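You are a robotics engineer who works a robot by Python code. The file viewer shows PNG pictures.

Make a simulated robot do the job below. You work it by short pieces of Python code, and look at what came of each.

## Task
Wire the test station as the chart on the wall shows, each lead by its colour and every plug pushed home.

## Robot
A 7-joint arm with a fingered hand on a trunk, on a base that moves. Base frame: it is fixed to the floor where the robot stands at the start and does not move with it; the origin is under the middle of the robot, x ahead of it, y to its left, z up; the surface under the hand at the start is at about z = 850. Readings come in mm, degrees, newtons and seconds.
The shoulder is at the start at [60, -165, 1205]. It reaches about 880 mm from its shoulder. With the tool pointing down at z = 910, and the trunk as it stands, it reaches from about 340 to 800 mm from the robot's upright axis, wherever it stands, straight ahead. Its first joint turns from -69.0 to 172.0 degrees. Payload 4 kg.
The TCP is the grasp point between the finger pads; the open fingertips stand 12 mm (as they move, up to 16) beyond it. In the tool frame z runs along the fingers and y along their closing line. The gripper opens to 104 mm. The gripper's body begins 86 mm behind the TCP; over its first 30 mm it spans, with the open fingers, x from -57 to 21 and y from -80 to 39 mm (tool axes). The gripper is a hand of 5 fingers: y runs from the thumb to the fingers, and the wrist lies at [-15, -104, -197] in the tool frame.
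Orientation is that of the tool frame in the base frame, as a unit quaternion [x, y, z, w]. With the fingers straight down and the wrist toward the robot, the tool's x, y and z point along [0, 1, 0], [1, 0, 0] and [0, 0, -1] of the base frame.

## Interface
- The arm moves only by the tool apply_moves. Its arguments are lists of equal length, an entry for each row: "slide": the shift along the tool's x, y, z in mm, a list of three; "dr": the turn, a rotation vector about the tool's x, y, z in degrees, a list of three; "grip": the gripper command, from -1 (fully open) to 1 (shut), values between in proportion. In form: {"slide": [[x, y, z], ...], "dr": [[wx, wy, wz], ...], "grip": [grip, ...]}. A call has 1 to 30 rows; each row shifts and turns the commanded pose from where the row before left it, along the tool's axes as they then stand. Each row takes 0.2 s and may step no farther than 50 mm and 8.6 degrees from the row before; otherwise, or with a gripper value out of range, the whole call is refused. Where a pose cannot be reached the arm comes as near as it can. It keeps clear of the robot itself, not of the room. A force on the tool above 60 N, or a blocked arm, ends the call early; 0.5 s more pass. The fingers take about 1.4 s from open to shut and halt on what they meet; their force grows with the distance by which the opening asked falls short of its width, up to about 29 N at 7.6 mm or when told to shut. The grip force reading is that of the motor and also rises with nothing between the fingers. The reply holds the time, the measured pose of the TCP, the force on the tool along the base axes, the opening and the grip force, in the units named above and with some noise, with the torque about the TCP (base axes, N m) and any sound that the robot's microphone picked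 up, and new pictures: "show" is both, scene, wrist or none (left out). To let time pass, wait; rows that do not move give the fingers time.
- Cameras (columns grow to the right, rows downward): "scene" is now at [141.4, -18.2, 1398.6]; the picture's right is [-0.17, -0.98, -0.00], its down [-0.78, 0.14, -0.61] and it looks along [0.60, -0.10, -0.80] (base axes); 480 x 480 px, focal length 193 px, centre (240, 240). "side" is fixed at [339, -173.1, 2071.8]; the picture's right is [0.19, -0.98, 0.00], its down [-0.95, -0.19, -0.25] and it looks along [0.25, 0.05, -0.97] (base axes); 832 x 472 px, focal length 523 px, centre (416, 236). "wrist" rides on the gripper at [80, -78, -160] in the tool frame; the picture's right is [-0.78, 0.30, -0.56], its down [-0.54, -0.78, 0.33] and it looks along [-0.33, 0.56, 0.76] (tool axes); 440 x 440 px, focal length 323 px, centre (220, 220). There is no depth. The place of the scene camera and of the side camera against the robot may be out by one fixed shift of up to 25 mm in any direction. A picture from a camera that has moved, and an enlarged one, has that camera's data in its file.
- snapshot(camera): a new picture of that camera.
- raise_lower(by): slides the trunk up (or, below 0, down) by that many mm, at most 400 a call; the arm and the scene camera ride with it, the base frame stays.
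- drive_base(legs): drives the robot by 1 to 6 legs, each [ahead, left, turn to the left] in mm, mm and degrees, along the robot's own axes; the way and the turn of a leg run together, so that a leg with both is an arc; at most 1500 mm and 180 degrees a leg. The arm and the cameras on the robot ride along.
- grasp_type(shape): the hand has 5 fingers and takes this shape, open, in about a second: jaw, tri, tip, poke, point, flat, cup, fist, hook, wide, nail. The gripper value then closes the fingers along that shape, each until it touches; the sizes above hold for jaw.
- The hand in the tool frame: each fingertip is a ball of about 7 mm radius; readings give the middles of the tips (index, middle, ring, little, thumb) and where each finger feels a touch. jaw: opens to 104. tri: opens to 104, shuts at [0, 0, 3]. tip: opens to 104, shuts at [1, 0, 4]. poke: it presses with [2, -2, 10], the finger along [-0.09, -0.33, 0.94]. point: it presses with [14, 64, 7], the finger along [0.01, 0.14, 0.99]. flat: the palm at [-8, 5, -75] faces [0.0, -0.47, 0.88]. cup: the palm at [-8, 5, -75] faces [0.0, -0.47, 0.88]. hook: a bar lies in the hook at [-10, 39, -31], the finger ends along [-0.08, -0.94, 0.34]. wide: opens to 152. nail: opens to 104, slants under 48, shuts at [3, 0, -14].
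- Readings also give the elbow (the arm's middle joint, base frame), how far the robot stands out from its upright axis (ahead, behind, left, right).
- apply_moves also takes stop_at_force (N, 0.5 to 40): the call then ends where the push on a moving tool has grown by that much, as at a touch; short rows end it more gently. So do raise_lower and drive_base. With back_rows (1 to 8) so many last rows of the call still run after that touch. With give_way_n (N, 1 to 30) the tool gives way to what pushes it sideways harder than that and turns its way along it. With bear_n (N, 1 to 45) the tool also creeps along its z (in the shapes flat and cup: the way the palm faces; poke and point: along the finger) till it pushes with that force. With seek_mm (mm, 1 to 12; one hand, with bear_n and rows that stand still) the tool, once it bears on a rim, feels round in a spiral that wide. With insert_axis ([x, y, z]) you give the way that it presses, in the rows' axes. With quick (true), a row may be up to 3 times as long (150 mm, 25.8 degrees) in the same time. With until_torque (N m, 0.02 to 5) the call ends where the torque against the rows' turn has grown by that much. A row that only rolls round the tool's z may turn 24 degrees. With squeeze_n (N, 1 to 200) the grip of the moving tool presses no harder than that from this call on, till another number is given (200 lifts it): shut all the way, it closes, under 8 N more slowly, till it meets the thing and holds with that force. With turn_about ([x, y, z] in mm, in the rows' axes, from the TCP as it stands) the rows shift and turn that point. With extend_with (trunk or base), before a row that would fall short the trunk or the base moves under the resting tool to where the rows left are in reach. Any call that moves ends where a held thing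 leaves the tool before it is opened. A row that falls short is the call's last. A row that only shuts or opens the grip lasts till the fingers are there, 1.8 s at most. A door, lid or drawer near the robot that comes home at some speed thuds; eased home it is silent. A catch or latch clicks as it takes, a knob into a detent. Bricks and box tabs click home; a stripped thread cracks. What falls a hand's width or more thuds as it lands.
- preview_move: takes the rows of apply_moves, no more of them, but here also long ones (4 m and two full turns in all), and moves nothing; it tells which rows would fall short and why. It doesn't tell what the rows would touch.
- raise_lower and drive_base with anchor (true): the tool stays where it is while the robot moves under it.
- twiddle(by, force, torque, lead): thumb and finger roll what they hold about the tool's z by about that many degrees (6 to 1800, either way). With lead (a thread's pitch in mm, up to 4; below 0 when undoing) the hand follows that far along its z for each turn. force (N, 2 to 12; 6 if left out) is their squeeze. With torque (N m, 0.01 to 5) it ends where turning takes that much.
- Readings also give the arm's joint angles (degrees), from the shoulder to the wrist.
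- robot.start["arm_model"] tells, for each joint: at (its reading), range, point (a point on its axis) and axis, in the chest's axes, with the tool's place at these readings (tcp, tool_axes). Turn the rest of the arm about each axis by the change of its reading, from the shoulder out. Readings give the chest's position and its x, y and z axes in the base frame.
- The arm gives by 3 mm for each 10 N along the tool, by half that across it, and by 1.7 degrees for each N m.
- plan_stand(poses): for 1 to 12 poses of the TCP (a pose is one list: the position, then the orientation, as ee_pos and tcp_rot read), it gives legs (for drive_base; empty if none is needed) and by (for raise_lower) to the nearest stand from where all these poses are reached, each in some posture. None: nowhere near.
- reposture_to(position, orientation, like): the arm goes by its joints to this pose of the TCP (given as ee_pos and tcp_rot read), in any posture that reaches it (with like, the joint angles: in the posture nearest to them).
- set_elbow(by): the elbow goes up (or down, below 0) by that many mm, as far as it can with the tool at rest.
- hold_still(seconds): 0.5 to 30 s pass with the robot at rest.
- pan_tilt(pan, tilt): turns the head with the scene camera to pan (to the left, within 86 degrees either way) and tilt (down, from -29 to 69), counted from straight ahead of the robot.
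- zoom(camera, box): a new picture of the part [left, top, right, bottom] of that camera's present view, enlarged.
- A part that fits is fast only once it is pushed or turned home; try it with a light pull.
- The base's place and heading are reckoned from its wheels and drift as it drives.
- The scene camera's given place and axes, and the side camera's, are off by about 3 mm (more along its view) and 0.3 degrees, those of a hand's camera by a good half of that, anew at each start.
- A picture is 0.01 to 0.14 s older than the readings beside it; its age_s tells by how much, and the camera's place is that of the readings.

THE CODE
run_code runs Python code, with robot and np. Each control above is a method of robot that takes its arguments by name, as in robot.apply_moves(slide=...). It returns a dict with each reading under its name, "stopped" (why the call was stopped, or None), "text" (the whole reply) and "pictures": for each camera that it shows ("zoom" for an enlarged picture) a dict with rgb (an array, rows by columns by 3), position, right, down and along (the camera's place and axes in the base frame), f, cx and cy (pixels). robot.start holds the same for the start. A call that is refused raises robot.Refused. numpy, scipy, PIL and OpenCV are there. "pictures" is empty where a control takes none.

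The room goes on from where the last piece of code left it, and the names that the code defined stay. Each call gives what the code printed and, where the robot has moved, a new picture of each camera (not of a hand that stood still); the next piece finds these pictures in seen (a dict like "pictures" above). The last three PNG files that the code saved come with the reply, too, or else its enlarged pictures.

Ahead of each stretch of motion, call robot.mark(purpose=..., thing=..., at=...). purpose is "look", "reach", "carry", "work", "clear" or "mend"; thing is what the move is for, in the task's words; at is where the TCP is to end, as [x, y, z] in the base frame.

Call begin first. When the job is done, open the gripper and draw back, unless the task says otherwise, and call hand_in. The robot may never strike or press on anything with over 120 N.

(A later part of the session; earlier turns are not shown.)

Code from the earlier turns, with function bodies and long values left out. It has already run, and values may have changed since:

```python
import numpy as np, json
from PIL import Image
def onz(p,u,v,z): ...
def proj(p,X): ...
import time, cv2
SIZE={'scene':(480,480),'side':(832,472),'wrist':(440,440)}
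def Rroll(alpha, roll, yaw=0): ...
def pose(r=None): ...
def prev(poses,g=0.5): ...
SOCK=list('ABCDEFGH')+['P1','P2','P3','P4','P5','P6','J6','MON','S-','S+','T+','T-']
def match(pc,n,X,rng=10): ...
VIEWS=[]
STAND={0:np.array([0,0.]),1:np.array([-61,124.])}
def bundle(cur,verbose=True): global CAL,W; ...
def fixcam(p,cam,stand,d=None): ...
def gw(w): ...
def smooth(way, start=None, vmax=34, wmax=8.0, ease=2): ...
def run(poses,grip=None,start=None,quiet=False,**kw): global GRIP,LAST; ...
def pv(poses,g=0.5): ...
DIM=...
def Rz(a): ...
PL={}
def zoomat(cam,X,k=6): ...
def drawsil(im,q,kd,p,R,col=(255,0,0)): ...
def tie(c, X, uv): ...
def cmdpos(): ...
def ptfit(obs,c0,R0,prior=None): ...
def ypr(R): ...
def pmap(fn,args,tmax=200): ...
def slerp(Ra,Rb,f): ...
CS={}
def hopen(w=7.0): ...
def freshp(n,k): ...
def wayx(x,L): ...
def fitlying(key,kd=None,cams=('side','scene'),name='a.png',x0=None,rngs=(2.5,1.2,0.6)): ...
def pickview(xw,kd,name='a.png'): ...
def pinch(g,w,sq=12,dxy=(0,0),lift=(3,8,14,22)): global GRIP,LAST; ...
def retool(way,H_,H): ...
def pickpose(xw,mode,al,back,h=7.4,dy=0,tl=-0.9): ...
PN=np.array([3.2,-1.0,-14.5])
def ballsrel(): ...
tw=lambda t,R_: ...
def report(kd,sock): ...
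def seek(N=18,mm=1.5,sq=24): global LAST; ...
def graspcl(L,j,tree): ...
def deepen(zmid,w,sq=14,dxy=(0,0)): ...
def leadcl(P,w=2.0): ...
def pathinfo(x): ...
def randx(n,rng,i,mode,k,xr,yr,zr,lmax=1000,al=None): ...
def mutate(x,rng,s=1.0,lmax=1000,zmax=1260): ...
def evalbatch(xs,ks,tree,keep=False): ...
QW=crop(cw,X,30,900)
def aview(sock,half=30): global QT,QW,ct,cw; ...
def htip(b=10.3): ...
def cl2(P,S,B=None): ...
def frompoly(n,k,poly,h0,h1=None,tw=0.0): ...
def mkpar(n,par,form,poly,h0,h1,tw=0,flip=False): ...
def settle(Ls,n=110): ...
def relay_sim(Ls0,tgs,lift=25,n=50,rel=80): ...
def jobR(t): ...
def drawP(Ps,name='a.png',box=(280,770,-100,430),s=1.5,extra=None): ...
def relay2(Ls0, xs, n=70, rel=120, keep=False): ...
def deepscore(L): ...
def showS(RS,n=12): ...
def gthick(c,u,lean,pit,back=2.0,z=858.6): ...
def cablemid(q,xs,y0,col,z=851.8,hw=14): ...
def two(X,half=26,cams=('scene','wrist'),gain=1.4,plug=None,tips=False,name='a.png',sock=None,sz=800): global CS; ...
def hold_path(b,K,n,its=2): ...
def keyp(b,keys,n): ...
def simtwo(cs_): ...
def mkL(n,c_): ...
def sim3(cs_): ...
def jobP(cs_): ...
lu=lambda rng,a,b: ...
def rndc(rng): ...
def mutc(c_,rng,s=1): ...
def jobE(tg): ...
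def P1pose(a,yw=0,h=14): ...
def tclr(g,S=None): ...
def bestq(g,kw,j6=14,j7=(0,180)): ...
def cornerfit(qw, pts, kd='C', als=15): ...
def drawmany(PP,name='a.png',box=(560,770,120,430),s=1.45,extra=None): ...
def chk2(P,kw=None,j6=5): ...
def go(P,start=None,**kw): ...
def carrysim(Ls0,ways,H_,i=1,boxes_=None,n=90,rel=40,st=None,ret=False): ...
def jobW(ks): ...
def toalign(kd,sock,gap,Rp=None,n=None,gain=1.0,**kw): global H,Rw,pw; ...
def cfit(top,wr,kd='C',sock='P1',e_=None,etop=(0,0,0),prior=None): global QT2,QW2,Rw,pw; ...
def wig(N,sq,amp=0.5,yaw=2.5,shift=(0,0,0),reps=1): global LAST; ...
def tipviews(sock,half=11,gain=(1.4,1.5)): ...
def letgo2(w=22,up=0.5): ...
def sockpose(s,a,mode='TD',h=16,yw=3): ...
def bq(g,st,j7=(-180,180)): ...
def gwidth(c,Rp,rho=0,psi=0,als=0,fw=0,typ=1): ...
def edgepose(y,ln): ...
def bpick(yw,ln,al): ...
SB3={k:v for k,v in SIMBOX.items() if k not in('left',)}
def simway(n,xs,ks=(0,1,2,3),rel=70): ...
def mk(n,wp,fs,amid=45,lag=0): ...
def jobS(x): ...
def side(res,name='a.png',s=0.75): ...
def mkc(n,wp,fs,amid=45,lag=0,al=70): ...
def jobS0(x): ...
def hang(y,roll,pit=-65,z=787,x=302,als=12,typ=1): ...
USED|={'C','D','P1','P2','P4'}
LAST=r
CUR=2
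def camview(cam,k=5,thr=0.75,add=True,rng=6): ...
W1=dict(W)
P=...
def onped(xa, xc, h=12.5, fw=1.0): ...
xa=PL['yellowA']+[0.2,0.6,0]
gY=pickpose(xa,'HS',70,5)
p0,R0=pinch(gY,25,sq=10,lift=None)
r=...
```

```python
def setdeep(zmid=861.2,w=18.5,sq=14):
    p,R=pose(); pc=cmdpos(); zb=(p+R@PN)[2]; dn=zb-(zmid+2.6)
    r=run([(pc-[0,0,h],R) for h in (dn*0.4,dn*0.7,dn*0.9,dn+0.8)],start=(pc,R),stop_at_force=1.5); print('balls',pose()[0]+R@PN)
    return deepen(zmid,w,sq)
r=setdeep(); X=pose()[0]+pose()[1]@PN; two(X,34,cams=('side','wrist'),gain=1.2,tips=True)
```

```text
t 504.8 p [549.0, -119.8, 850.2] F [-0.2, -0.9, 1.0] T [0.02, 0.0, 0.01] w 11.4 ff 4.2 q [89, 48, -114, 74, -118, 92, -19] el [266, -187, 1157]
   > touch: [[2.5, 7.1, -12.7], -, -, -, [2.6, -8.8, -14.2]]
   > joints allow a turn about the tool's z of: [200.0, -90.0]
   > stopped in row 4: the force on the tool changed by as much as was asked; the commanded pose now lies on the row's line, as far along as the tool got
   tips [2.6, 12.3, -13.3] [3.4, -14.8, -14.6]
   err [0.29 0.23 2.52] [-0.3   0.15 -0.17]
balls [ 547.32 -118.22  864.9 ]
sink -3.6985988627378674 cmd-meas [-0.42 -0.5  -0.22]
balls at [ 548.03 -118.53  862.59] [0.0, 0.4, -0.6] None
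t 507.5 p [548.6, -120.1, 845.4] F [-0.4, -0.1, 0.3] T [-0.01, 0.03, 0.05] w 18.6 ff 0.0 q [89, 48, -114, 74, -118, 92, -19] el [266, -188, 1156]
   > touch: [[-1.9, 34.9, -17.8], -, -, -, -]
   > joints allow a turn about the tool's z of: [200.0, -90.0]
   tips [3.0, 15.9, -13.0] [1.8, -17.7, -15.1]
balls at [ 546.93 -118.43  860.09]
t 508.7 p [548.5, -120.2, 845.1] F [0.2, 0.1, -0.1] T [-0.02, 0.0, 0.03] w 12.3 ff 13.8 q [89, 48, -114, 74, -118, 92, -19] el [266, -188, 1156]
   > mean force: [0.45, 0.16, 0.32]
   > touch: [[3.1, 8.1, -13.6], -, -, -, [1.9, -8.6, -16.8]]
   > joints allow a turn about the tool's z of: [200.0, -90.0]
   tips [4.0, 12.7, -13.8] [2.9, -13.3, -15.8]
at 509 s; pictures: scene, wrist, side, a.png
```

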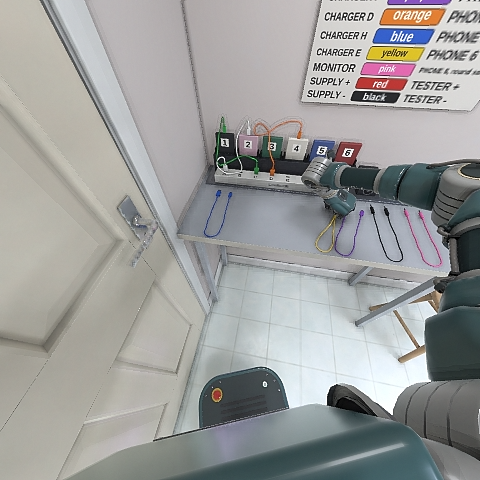

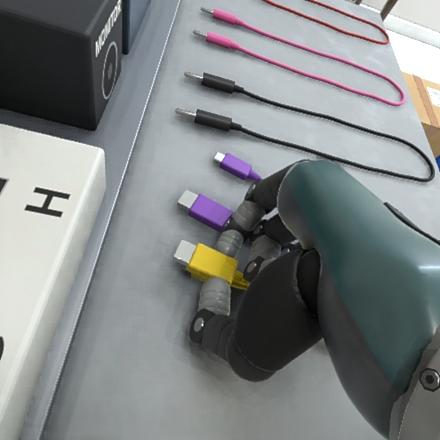

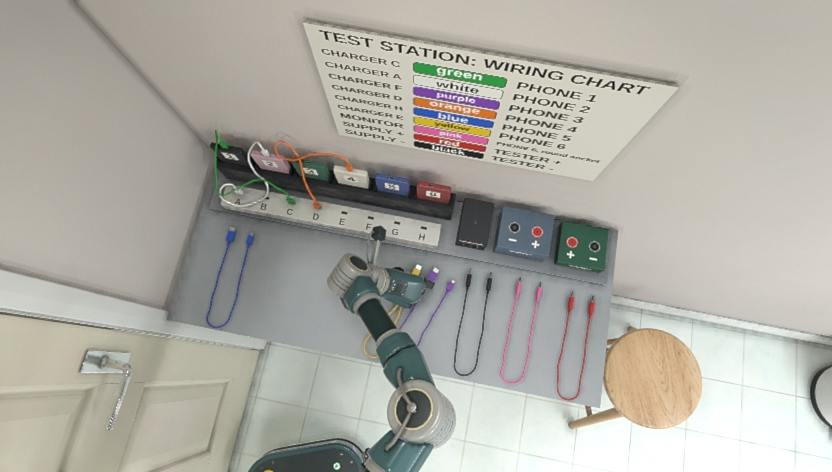

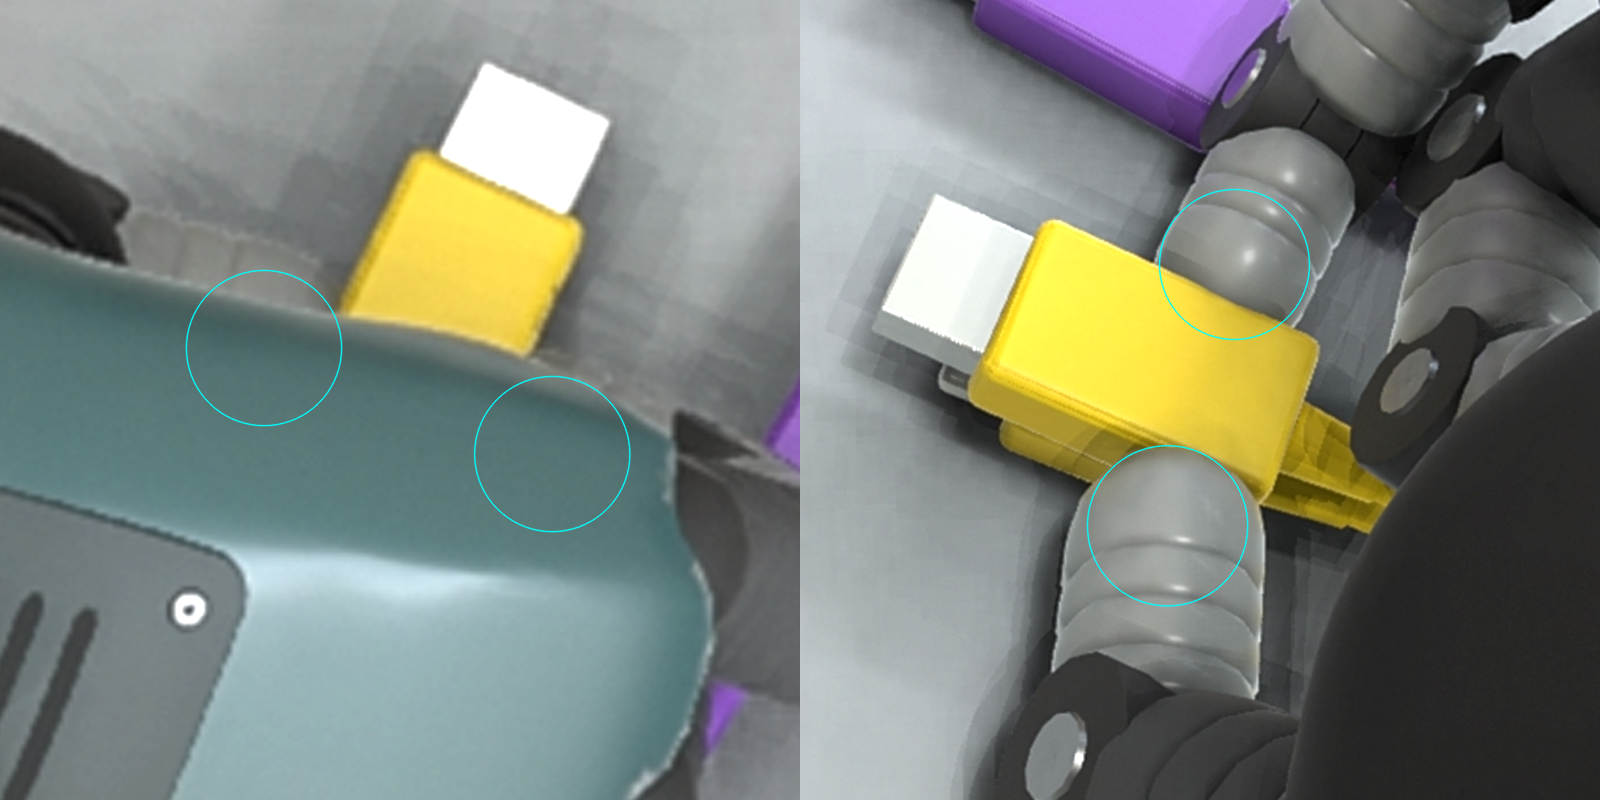

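```python
def corners(kd):
    d=DIM[kd]; l,w,t=d['L']/2-0.4,d['W']/2-0.4,d['T']/2-0.4; lt,wt,tt=d['L']/2+d['l']-0.1,d['w']/2-0.1,d['t']/2-0.1
    return dict(rlf=(-l,-w,t),rrf=(-l,w,t),rlb=(-l,-w,-t),rrb=(-l,w,-t),flf=(l,-w,t),frf=(l,w,t),flb=(l,-w,-t),frb=(l,w,-t),tlf=(lt,-wt,tt),trf=(lt,wt,tt),tlb=(lt,-wt,-tt),trb=(lt,wt,-tt))
def cfit2(kd,obs,c0,R0,prior=None,name='b.png'):
    K=corners(kd); c,R_=ptfit([(CS[cam][1],K[k],uv,3) for cam,o in obs.items() for k,uv in o.items()],c0,R0,prior=prior); out=[]
    for cam in CS: q=CS[cam][1]; im=cv2.convertScaleAbs(q['rgb'],alpha=1.2); drawsil(im,q,kd,c,R_); out.append(im)
    Image.fromarray(np.hstack(out)).save(name); p,R=pose(); print('c',c,ypr(R_),'in tool',R.T@(c-p)); return c,R_
pw,Rw=cfit2('A',dict(side=dict(trf=(484,64),tlf=(608,123),frf=(417,153),flf=(580,222)),wrist=dict(tlf=(137,197),trf=(81,312),trb=(74,330),flf=(245,223),frf=(180,365),frb=(171,400),rlf=(517,343),rrb=(465,499))),np.array([552,-120,861.]),Rz(-12))
p,R=pose(); H=(R.T@(pw-p),R.T@Rw); print(ballsrel())
XY=mk('yellow',[[550,-121,885],[450,-20,1100],[350,50,1305],[325,40,1150],[480,30,1075]],[0,0.2,0.42,0.5,.75],amid=35)
X2=mk('yellow',[[550,-121,885],[460,-10,1100],[355,60,1300],[325,50,1160],[480,30,1075]],[0,0.2,0.42,0.5,.75],amid=35)
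X3=mk('yellow',[[550,-121,885],[440,-30,1100],[330,20,1305],[305,10,1160],[470,10,1075]],[0,0.2,0.42,0.5,.75],amid=35)
res=pmap(jobS,[XY,X2,X3],100); side(res)
```

```text
fit [ 0.32 -0.29  1.36  1.82  4.32 -1.6 ] res [-2.   3.9 -1.3  3.4 -0.7  1.8 -0.8  3.6 -2.6 -0.7 -1.4 -0.7 -0.1  1.1 -1.  -4.2 -0.5 -1.6 -0.5 -0.7  1.8 -8.1 -4.6  2.2]
c [ 552.32 -120.29  862.36] [-14.  -5.   1.] in tool [  9.47  -0.51 -14.92]
[[ -4.29 -13.37  -2.91]
 [ -6.53  12.63  -2.32]]
[([361, 96, 857], [-174, 5, 75]), ([292, 104, 810], [174, -42, 134]), ([367, 89, 856], [-175, 2, 88]), ([300, 109, 800], [173, -53, 147])] [126. 157. 116. 157.]
[([368, 106, 857], [-177, 4, 86]), ([292, 112, 810], [173, -41, 136]), ([374, 96, 856], [-176, 1, 90]), ([300, 121, 800], [171, -53, 150])] [116. 154. 106. 153.]
[([303, 71, 783], [-179, -67, 151]), ([296, 77, 823], [178, -31, 118]), ([343, 70, 853], [-164, -2, 4]), ([300, 80, 800], [179, -53, 143])] [168. 161.  90. 161.]
at 509 s; pictures: b.png, a.png
```

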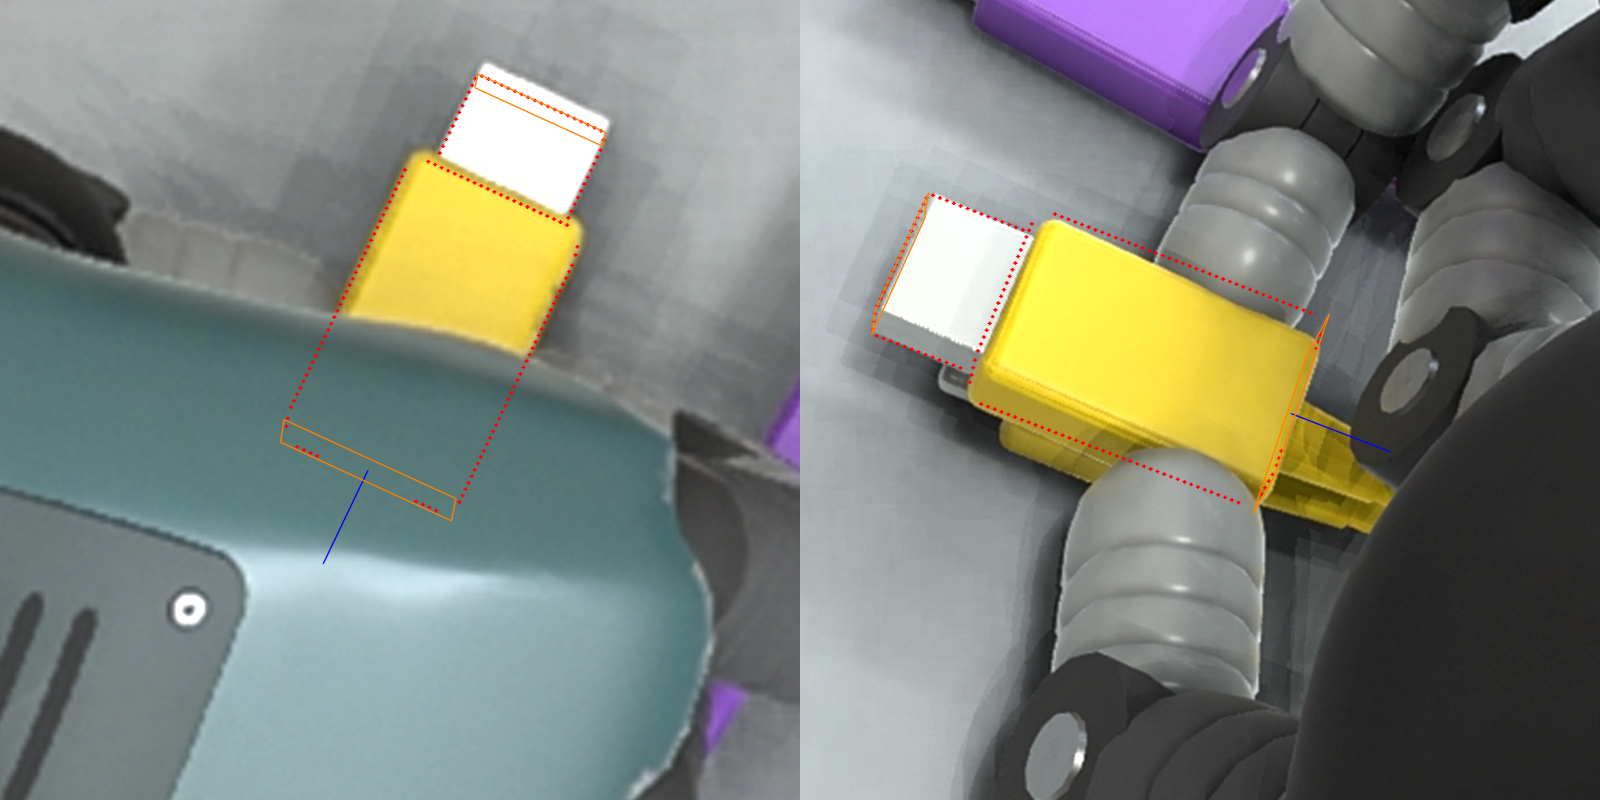

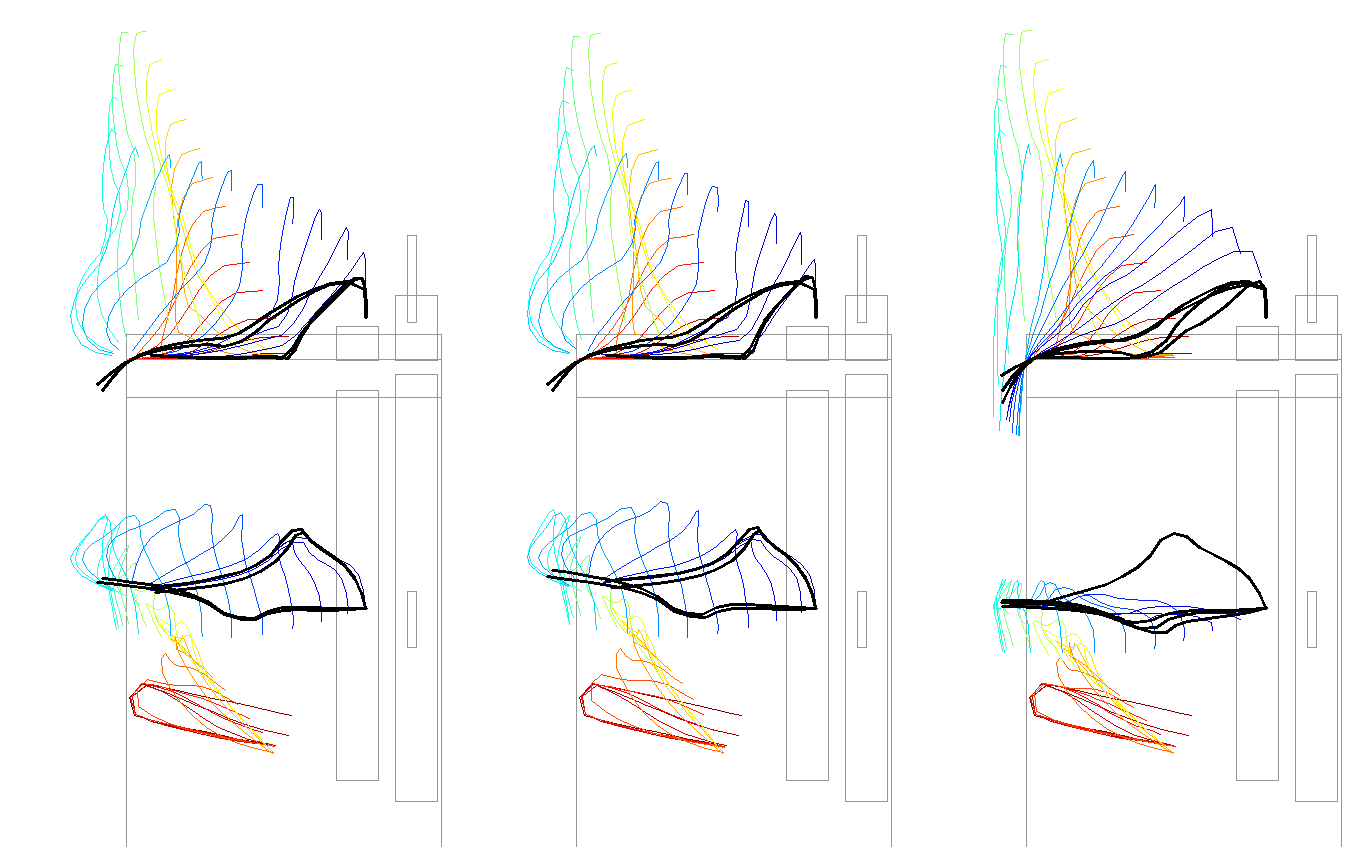

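```python
pw,Rw=np.array([552.8,-120.4,861.]),Rz(-14); p,R=pose(); H=(R.T@(pw-p),R.T@Rw)
XY=mk('yellow',[[550,-121,885],[440,-30,1100],[305,15,1312],[290,15,1160],[470,15,1070]],[0,0.2,0.42,0.5,.75],amid=35)
res=pmap(jobS,[XY],100); side(res)
g,H_,way,seat=wayx(XY,freshp('yellow',0)); WAY=retool(way,H_,H); C_=np.array([p+R@H[0] for p,R in WAY]); it=C_[:,2].argmax(); i0=np.argmax(C_[:,2]>900); print(i0,it,len(WAY),C_[i0],C_[it],C_[-1])
pc,R=cmdpos(),pose()[1]; P1=[(pc+[0,0,h],R) for h in (3,10)]+smooth(WAY[i0:it+1],start=(pc+[0,0,10],R),vmax=26,wmax=7.8,ease=3)
print(len(P1),pv(P1),pv(P1[::3]+WAY[it::2]),[int(bq(x,(-158,88,20.5,-40))[0]) for x in WAY[::3]])
robot.mark(purpose='carry',thing='yellow lead, big plug to charger E',at=WAY[-1][0].tolist())
r=go(P1,start=(pc,R))
```

```text
[([303, 78, 783], [179, -66, 152]), ([292, 82, 809], [176, -42, 130]), ([316, 71, 767], [177, -81, 161]), ([300, 88, 800], [177, -53, 144])] [169. 160. 173. 160.]
4 22 46 [ 532.69 -111.67  913.38] [ 303.58   15.   1310.76] [657.9   69.43 924.64]
26 every row is in reach every row is in reach [24, 23, 17, 14, 12, 11, 9, 6, 13, 17, 13, 21, 31, 45, 53, 63]
t 515.1 p [316.2, 22.7, 1298.1] F [-1.0, -0.1, 0.6] T [0.02, 0.02, 0.01] w 11.6 ff 14.1 q [156, 44, -115, 102, -57, 112, 66] el [135, -211, 1402]
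   > touch: [[3.9, 8.2, -14.8], -, -, -, [2.7, -7.9, -15.0]]
   > joints allow a turn about the tool's z of: [110.0, -150.0]
   tips [2.8, 11.7, -14.7] [3.9, -12.9, -16.2]
   err [ 2.99 -0.15 -1.84] [-0.    0.52  0.02]
at 516 s; pictures: scene, wrist, side, a.png
```

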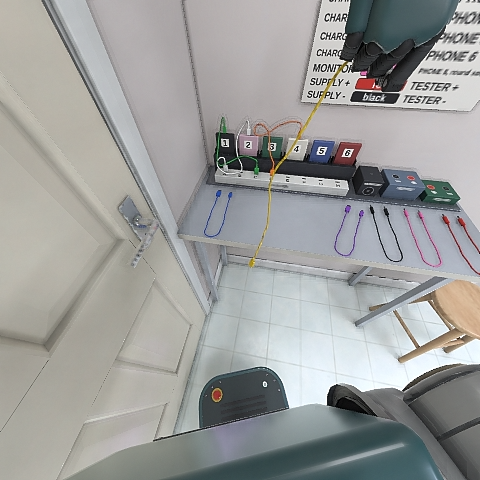

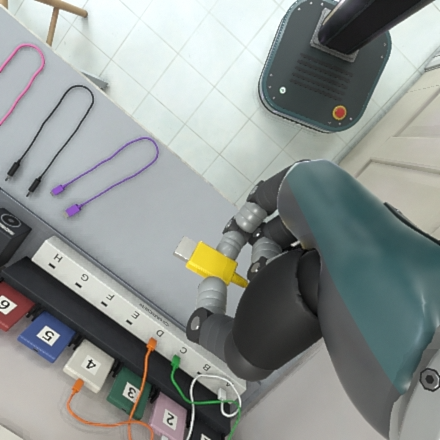

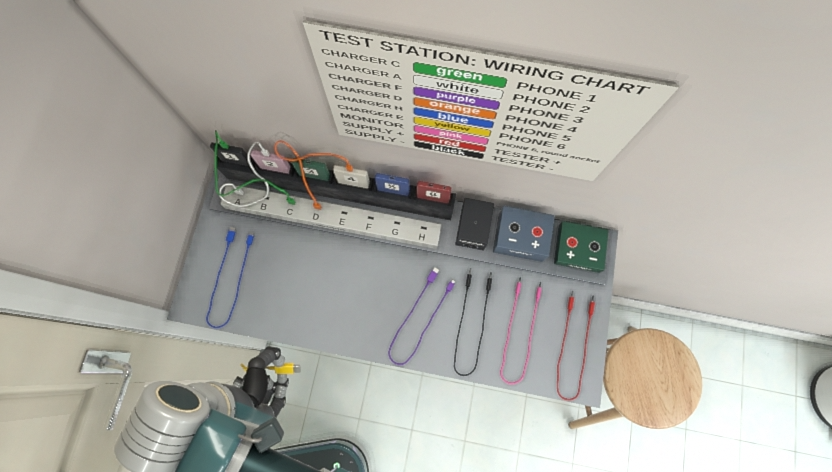

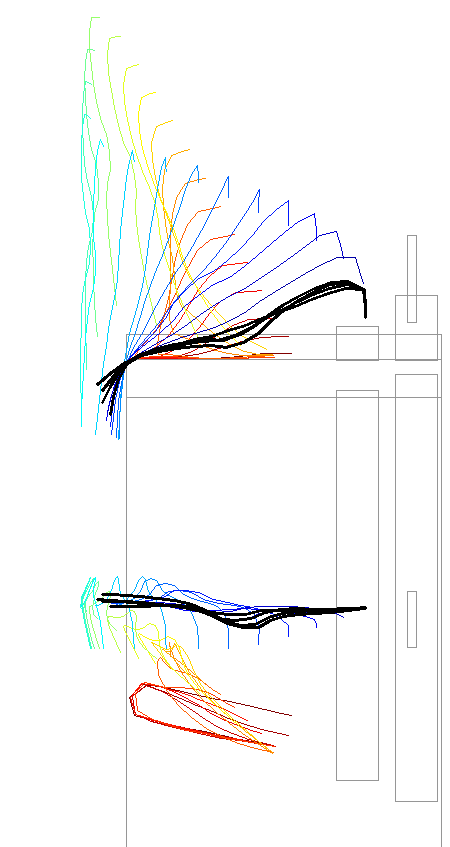

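```python
c=fixcam(seen['scene'],'scene',CUR)
for z in (860,880,900): print(onz(c,252,263,z))
s=robot.snapshot(camera='scene')['pictures']['scene']; z=robot.zoom(camera='scene',box=[212,223,292,303])['pictures']['zoom']; Image.fromarray(z['rgb']).save('a.png')
print(camview('wrist',4,0.8,rng=4),camview('scene',6,0.8,rng=4)); bundle(2,verbose=False); print(CAL['odo'].ravel(),W['E'],W['P6'])
pc,R=cmdpos(),pose()[1]; P2=smooth(WAY[it+1:],start=(pc,R),vmax=22,wmax=7.8,ease=3); print(len(P2),pv(P2),cl2(P2,hopen(0),SB3))
```

```text
[264.38 153.94 860.  ]
[252.66 153.05 880.  ]
[240.94 152.17 900.  ]
{'B': 0.66, 'E': 1.0, 'F': 1.0, 'G': 0.99, 'H': 1.0, 'P3': 0.97, 'P5': 0.99}
{'B': 0.69, 'E': 0.68, 'F': 0.99, 'G': 0.99, 'H': 0.99, 'P3': 0.7, 'P5': 0.71, 'P6': 0.72, 'J6': 0.62, 'MON': 0.9, 'S-': 0.97, 'S+': 0.96, 'T+': 0.96, 'T-': 0.96}
['E', 'F', 'G', 'H', 'P3', 'P5'] ['F', 'G', 'H', 'MON', 'S-', 'S+', 'T+', 'T-']
[ 0.87  0.31  0.07  1.13  0.16  0.06 -0.   -0.   -0.  ] [657.96  69.38 894.7 ] [ 720.23 -120.86 1015.87]
31 every row is in reach {'orange': (14.5, 30, [3, 38, -27])}
at 521 s; pictures: scene, wrist, side, a.png
```

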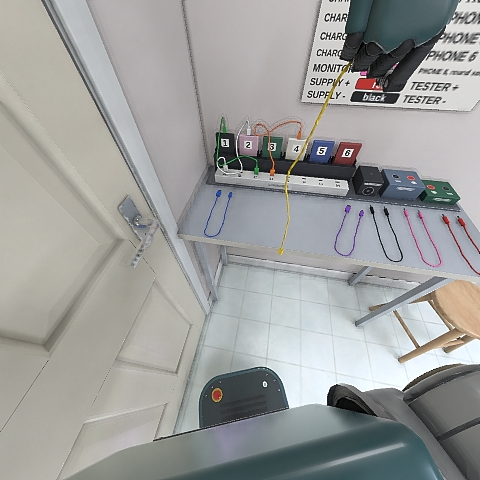

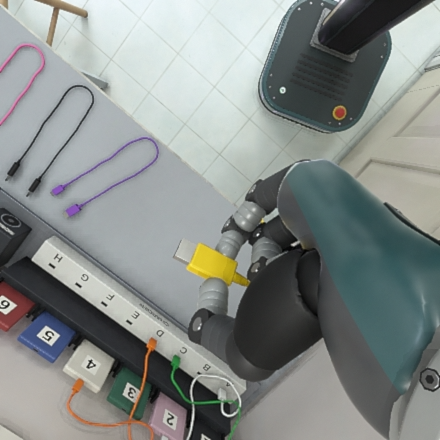

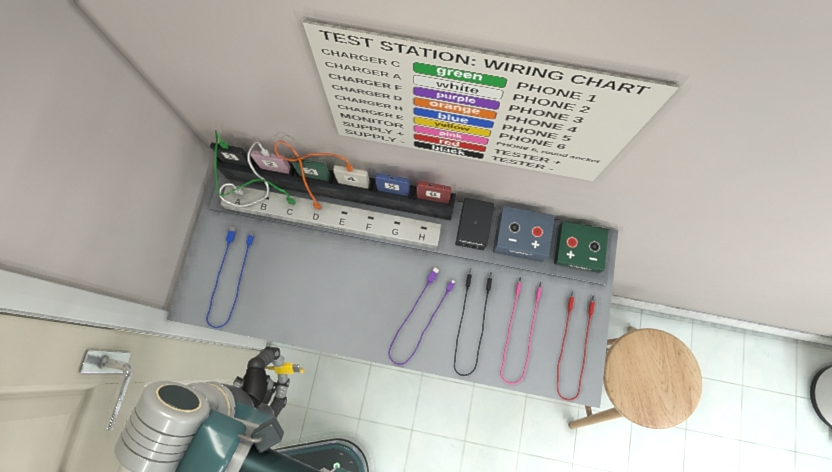

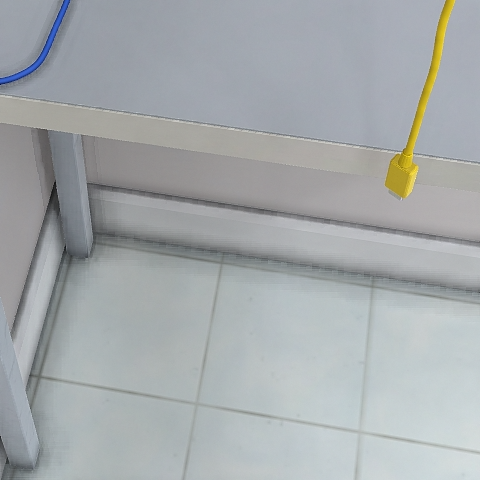

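```python
g,H_,way,seat=wayx(XY,freshp('yellow',0)); WAY=retool(way,H_,H)
pc,R=cmdpos(),pose()[1]; P2=smooth(WAY[it+1:],start=(pc,R),vmax=22,wmax=7.8,ease=3)
r=go(P2,start=(pc,R)); p,R=pose(); pw,Rw=p+R@H[0],R@H[1]; report('A','E'); aview('E',36)
```

```text
t 528.4 p [676.0, 69.6, 929.5] F [-0.4, 0.8, -0.7] T [0.03, -0.03, 0.02] w 10.9 ff 14.0 q [74, 53, -91, 72, -125, 1, 132] el [245, -216, 1109]
   > touch: [[3.5, 7.5, -13.6], -, -, -, [3.1, -8.9, -15.2]]
   > joints allow a turn about the tool's z of: [360.0, 0.0]
   tips [2.5, 12.0, -14.1] [3.3, -13.4, -15.2]
   err [ 2.14 -0.62  0.58] [-0.14 -0.09  0.38]
tip-sock [ 2.19 -0.79  8.56] tilt [-0.14 -0.09  0.38] in tool [  9.46  -0.52 -13.48]
at 528 s; pictures: scene, wrist, side, a.png
```

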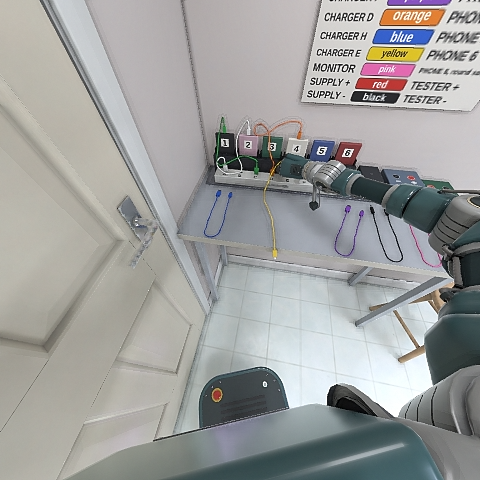

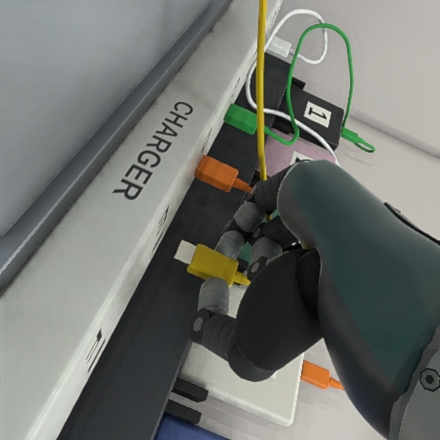

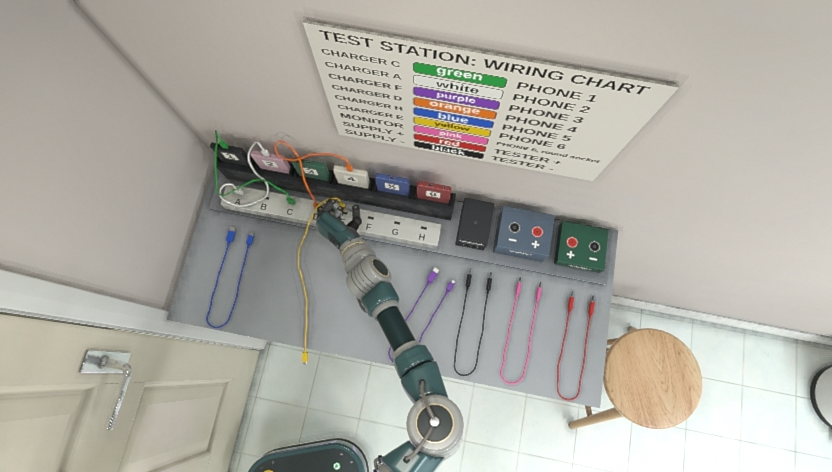

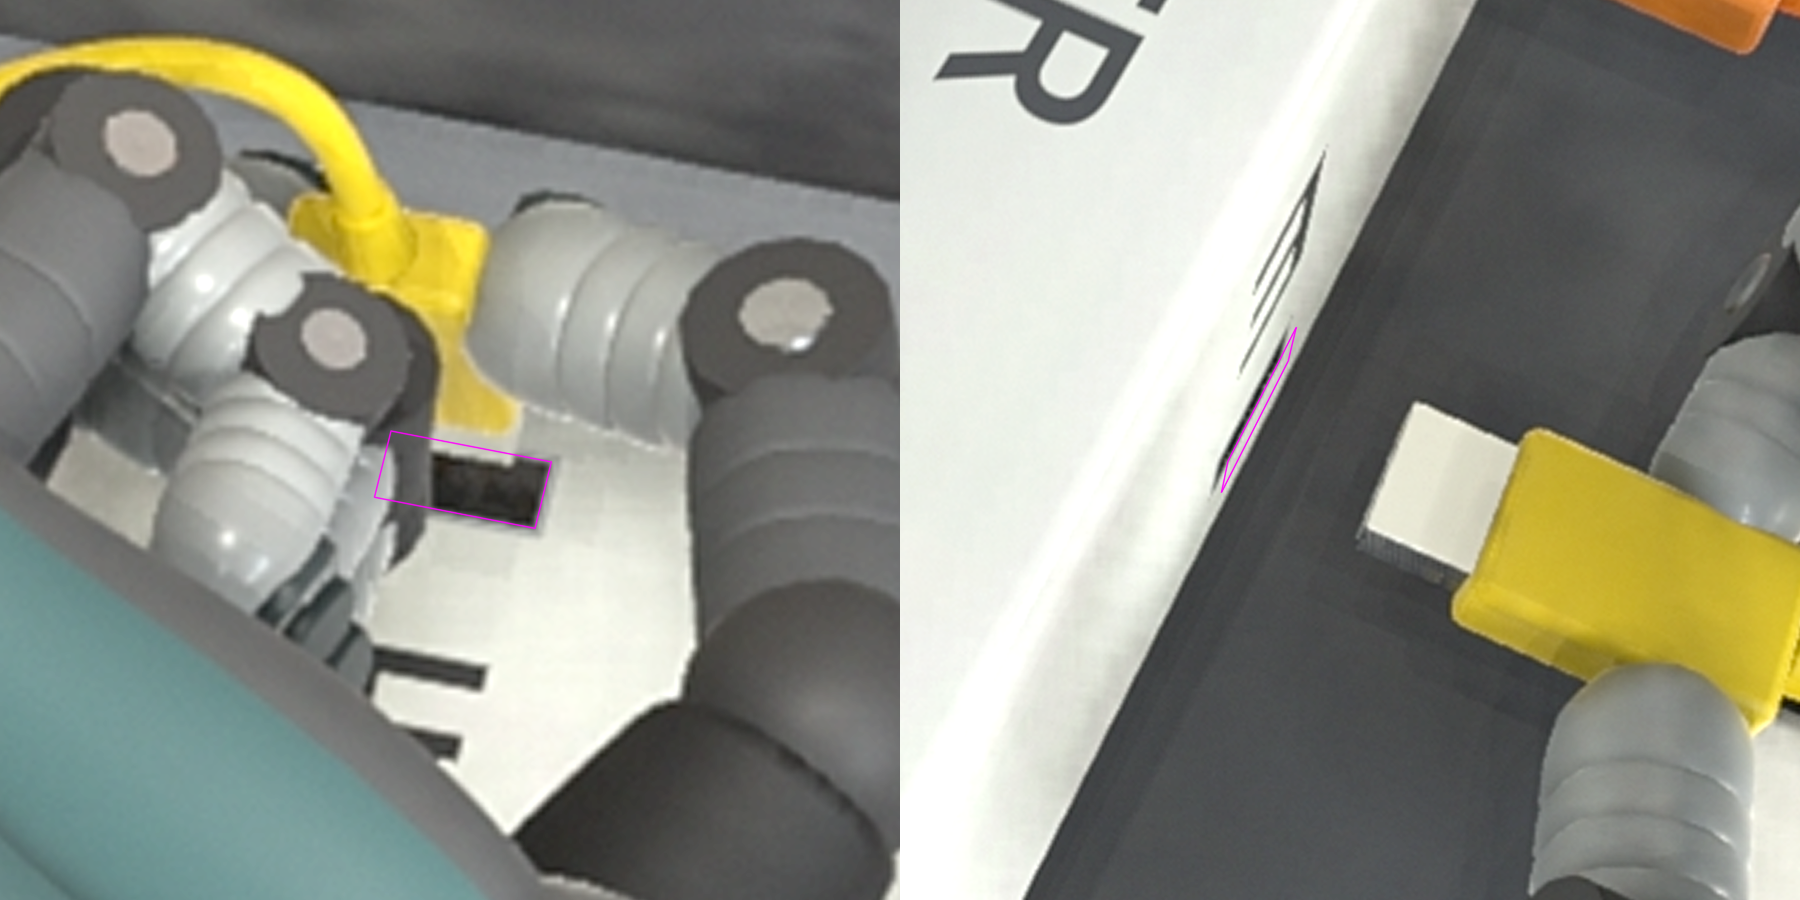

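```python
_,e=tie(QW,W['E'],(352,412)); print(e)
cfit(dict(rlb=(297,199),rrb=(487,229),rrf=(469,311),frf=(516,427),trf=(513,461)),dict(tlf=(519,405),trf=(465,522),trb=(457,543),flf=(633,433),frf=(571,578),frb=(555,611),rrb=(859,731)),'A','E')
```

```text
[-0.14  0.38  0.43]
fit [ 0.46  1.65  3.07 -1.61  5.06  1.69] res [-0.1  0.5 -0.5 -0.5 -1.   0.3 -1.9  3.2 -1.9 -0.8 -0.3  0.4  0.6  1.2 -0.1 -0.2  0.7 -2.2 -0.2  3.3 -2.4  1.9 -9.2  4.9]
tip-sock [ 0.72  0.22 11.72] tilt [-1.72  4.97  2.08] in tool [  6.36   1.04 -14.08]
at 528 s; pictures: a.png
```

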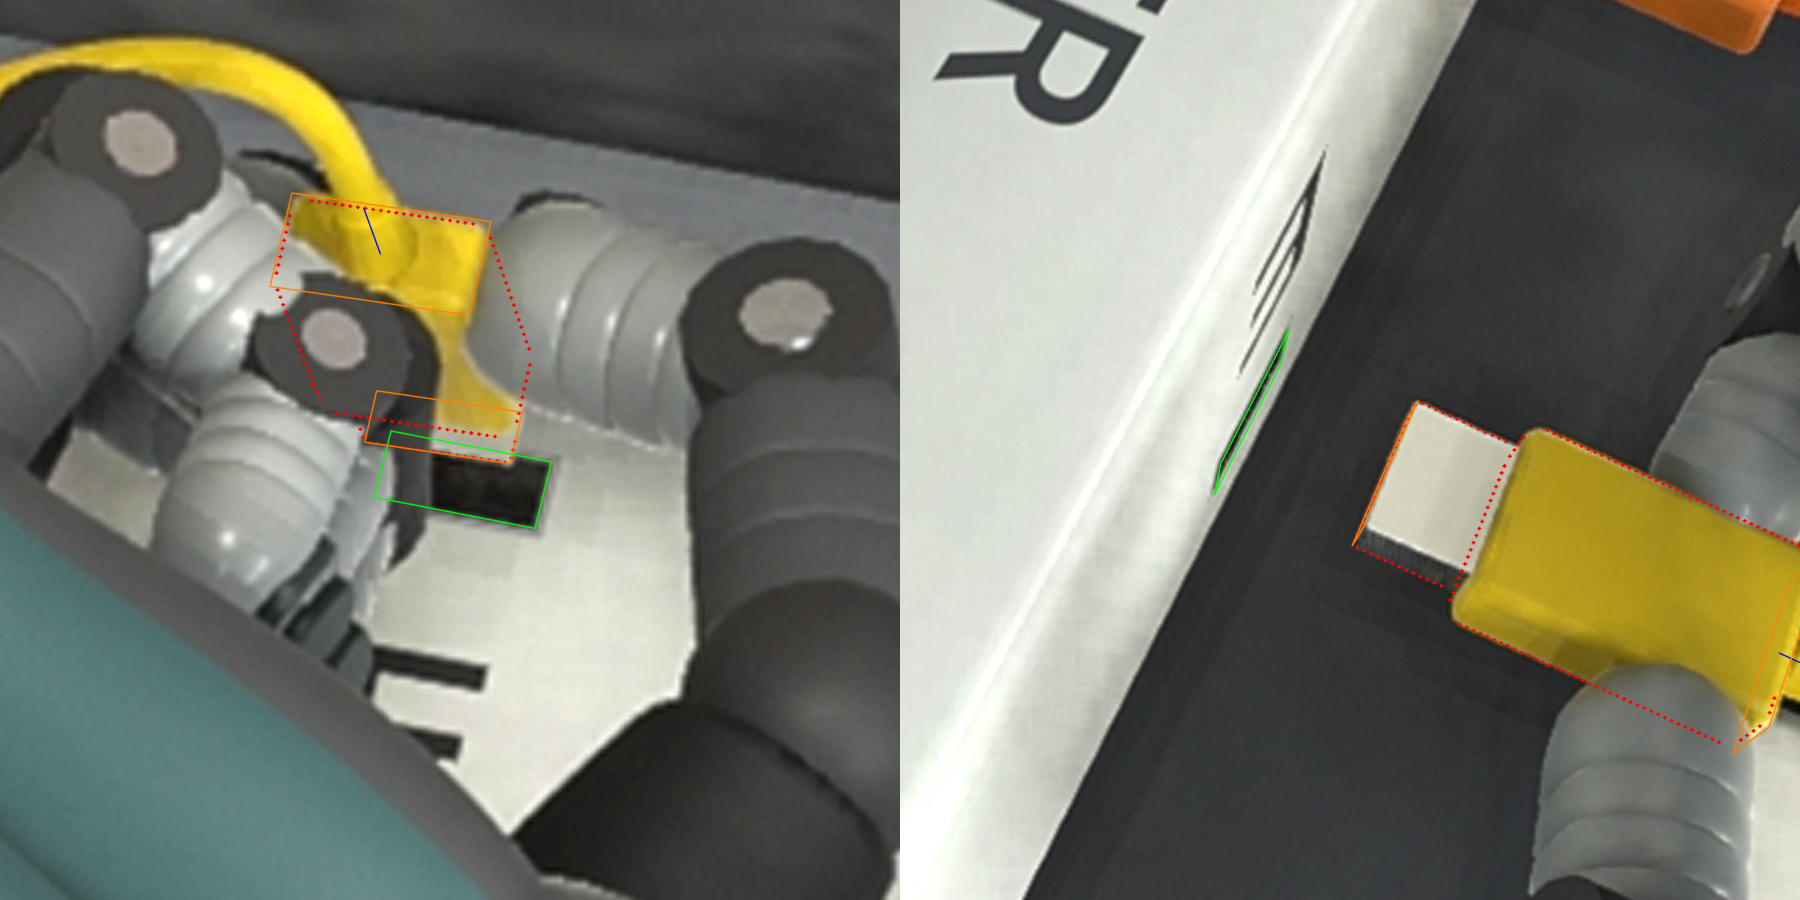

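```python
robot.mark(purpose='work',thing='yellow big plug into charger E',at=(pose()[0]-[0,0,20]).tolist())
toalign('A','E',2.0); aview('E',26)
```

```text
t 529.4 p [673.2, 67.2, 922.6] F [-0.6, 0.5, -0.5] T [-0.02, -0.01, -0.02] w 10.9 ff 14.5 q [53, 51, -62, 73, -137, 5, 126] el [222, -215, 1041]
   > touch: [[3.2, 8.2, -13.9], -, -, -, [3.3, -7.4, -14.6]]
   > joints allow a turn about the tool's z of: [360.0, -220.0]
   tips [2.5, 12.0, -14.1] [3.3, -13.4, -15.2]
   err [ 0.26 -1.66 -0.29] [-0.11 -0.13 -0.27]
tip-sock [ 0.07 -0.85  3.39] tilt [-0.11 -0.13 -0.27] in tool [  6.36   1.04 -14.08]
at 530 s; pictures: scene, wrist, side, a.png
```

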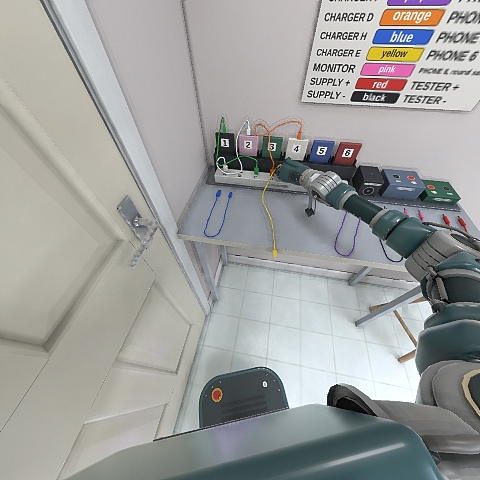

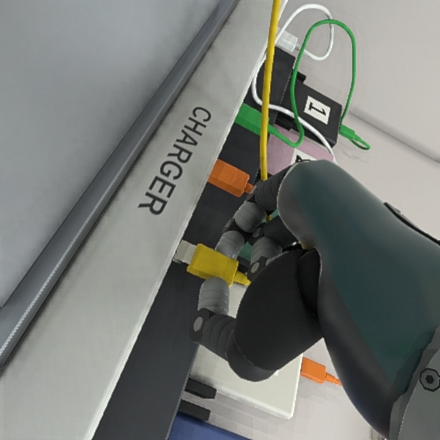

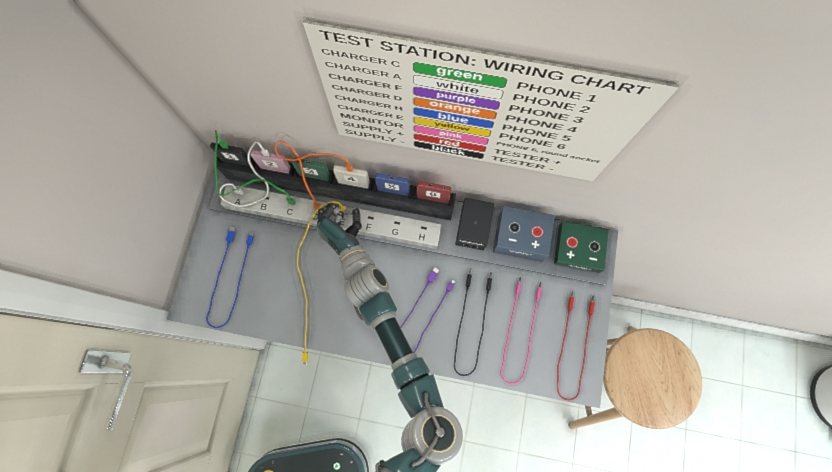

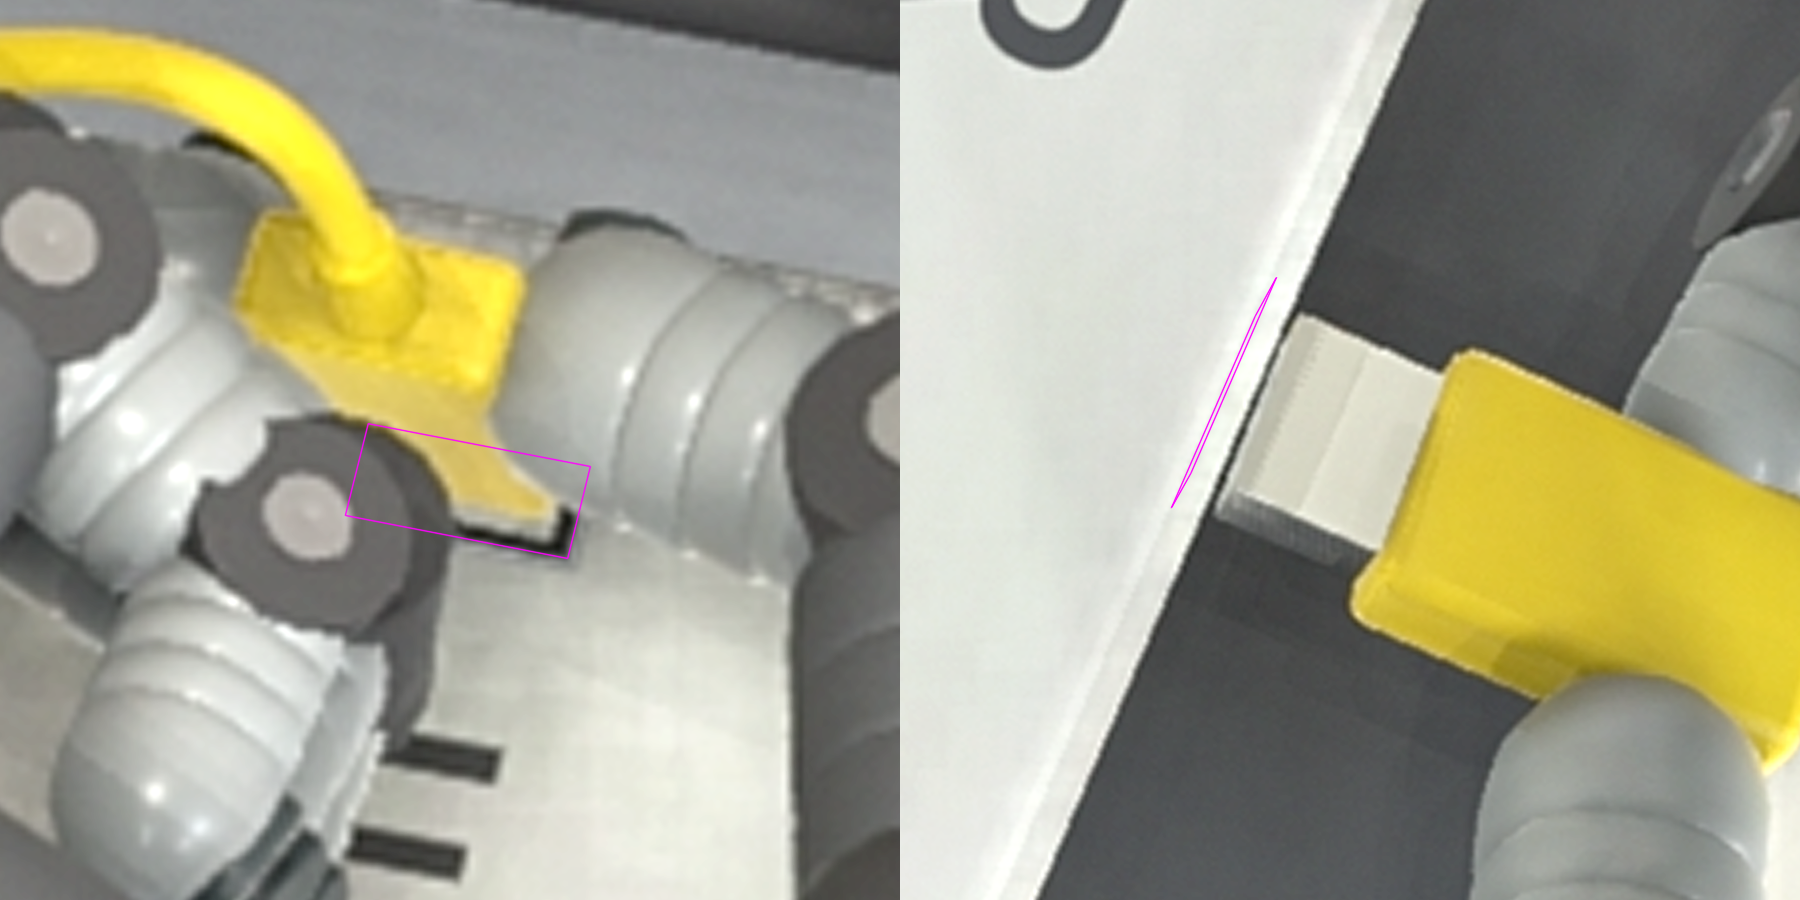

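```python
cfit(dict(rlb=(268,215),rrb=(523,271),rrf=(490,393),rlf=(238,325),frf=(553,513),trf=(552,532)),dict(tlf=(405,316),trf=(329,491),trb=(319,519),flf=(562,351),frf=(475,560),frb=(453,611)),'A','E')
```

```text
fit [-0.28  0.82 -0.69 -0.37 -0.57 -1.76] res [-0.  -0.4  0.4  0.2  0.2 -0.9 -1.4  2.4 -0.5  1.6 -0.9 -0.9 -1.6  2.9  0.9 -0.7 -0.5 -1.5  0.3 -0.2  0.7  4.2 -2.3  1.9]
tip-sock [ 0.01 -0.17  2.7 ] tilt [-0.48 -0.7  -2.03] in tool [  7.11   1.85 -14.18]
at 530 s; pictures: a.png
```

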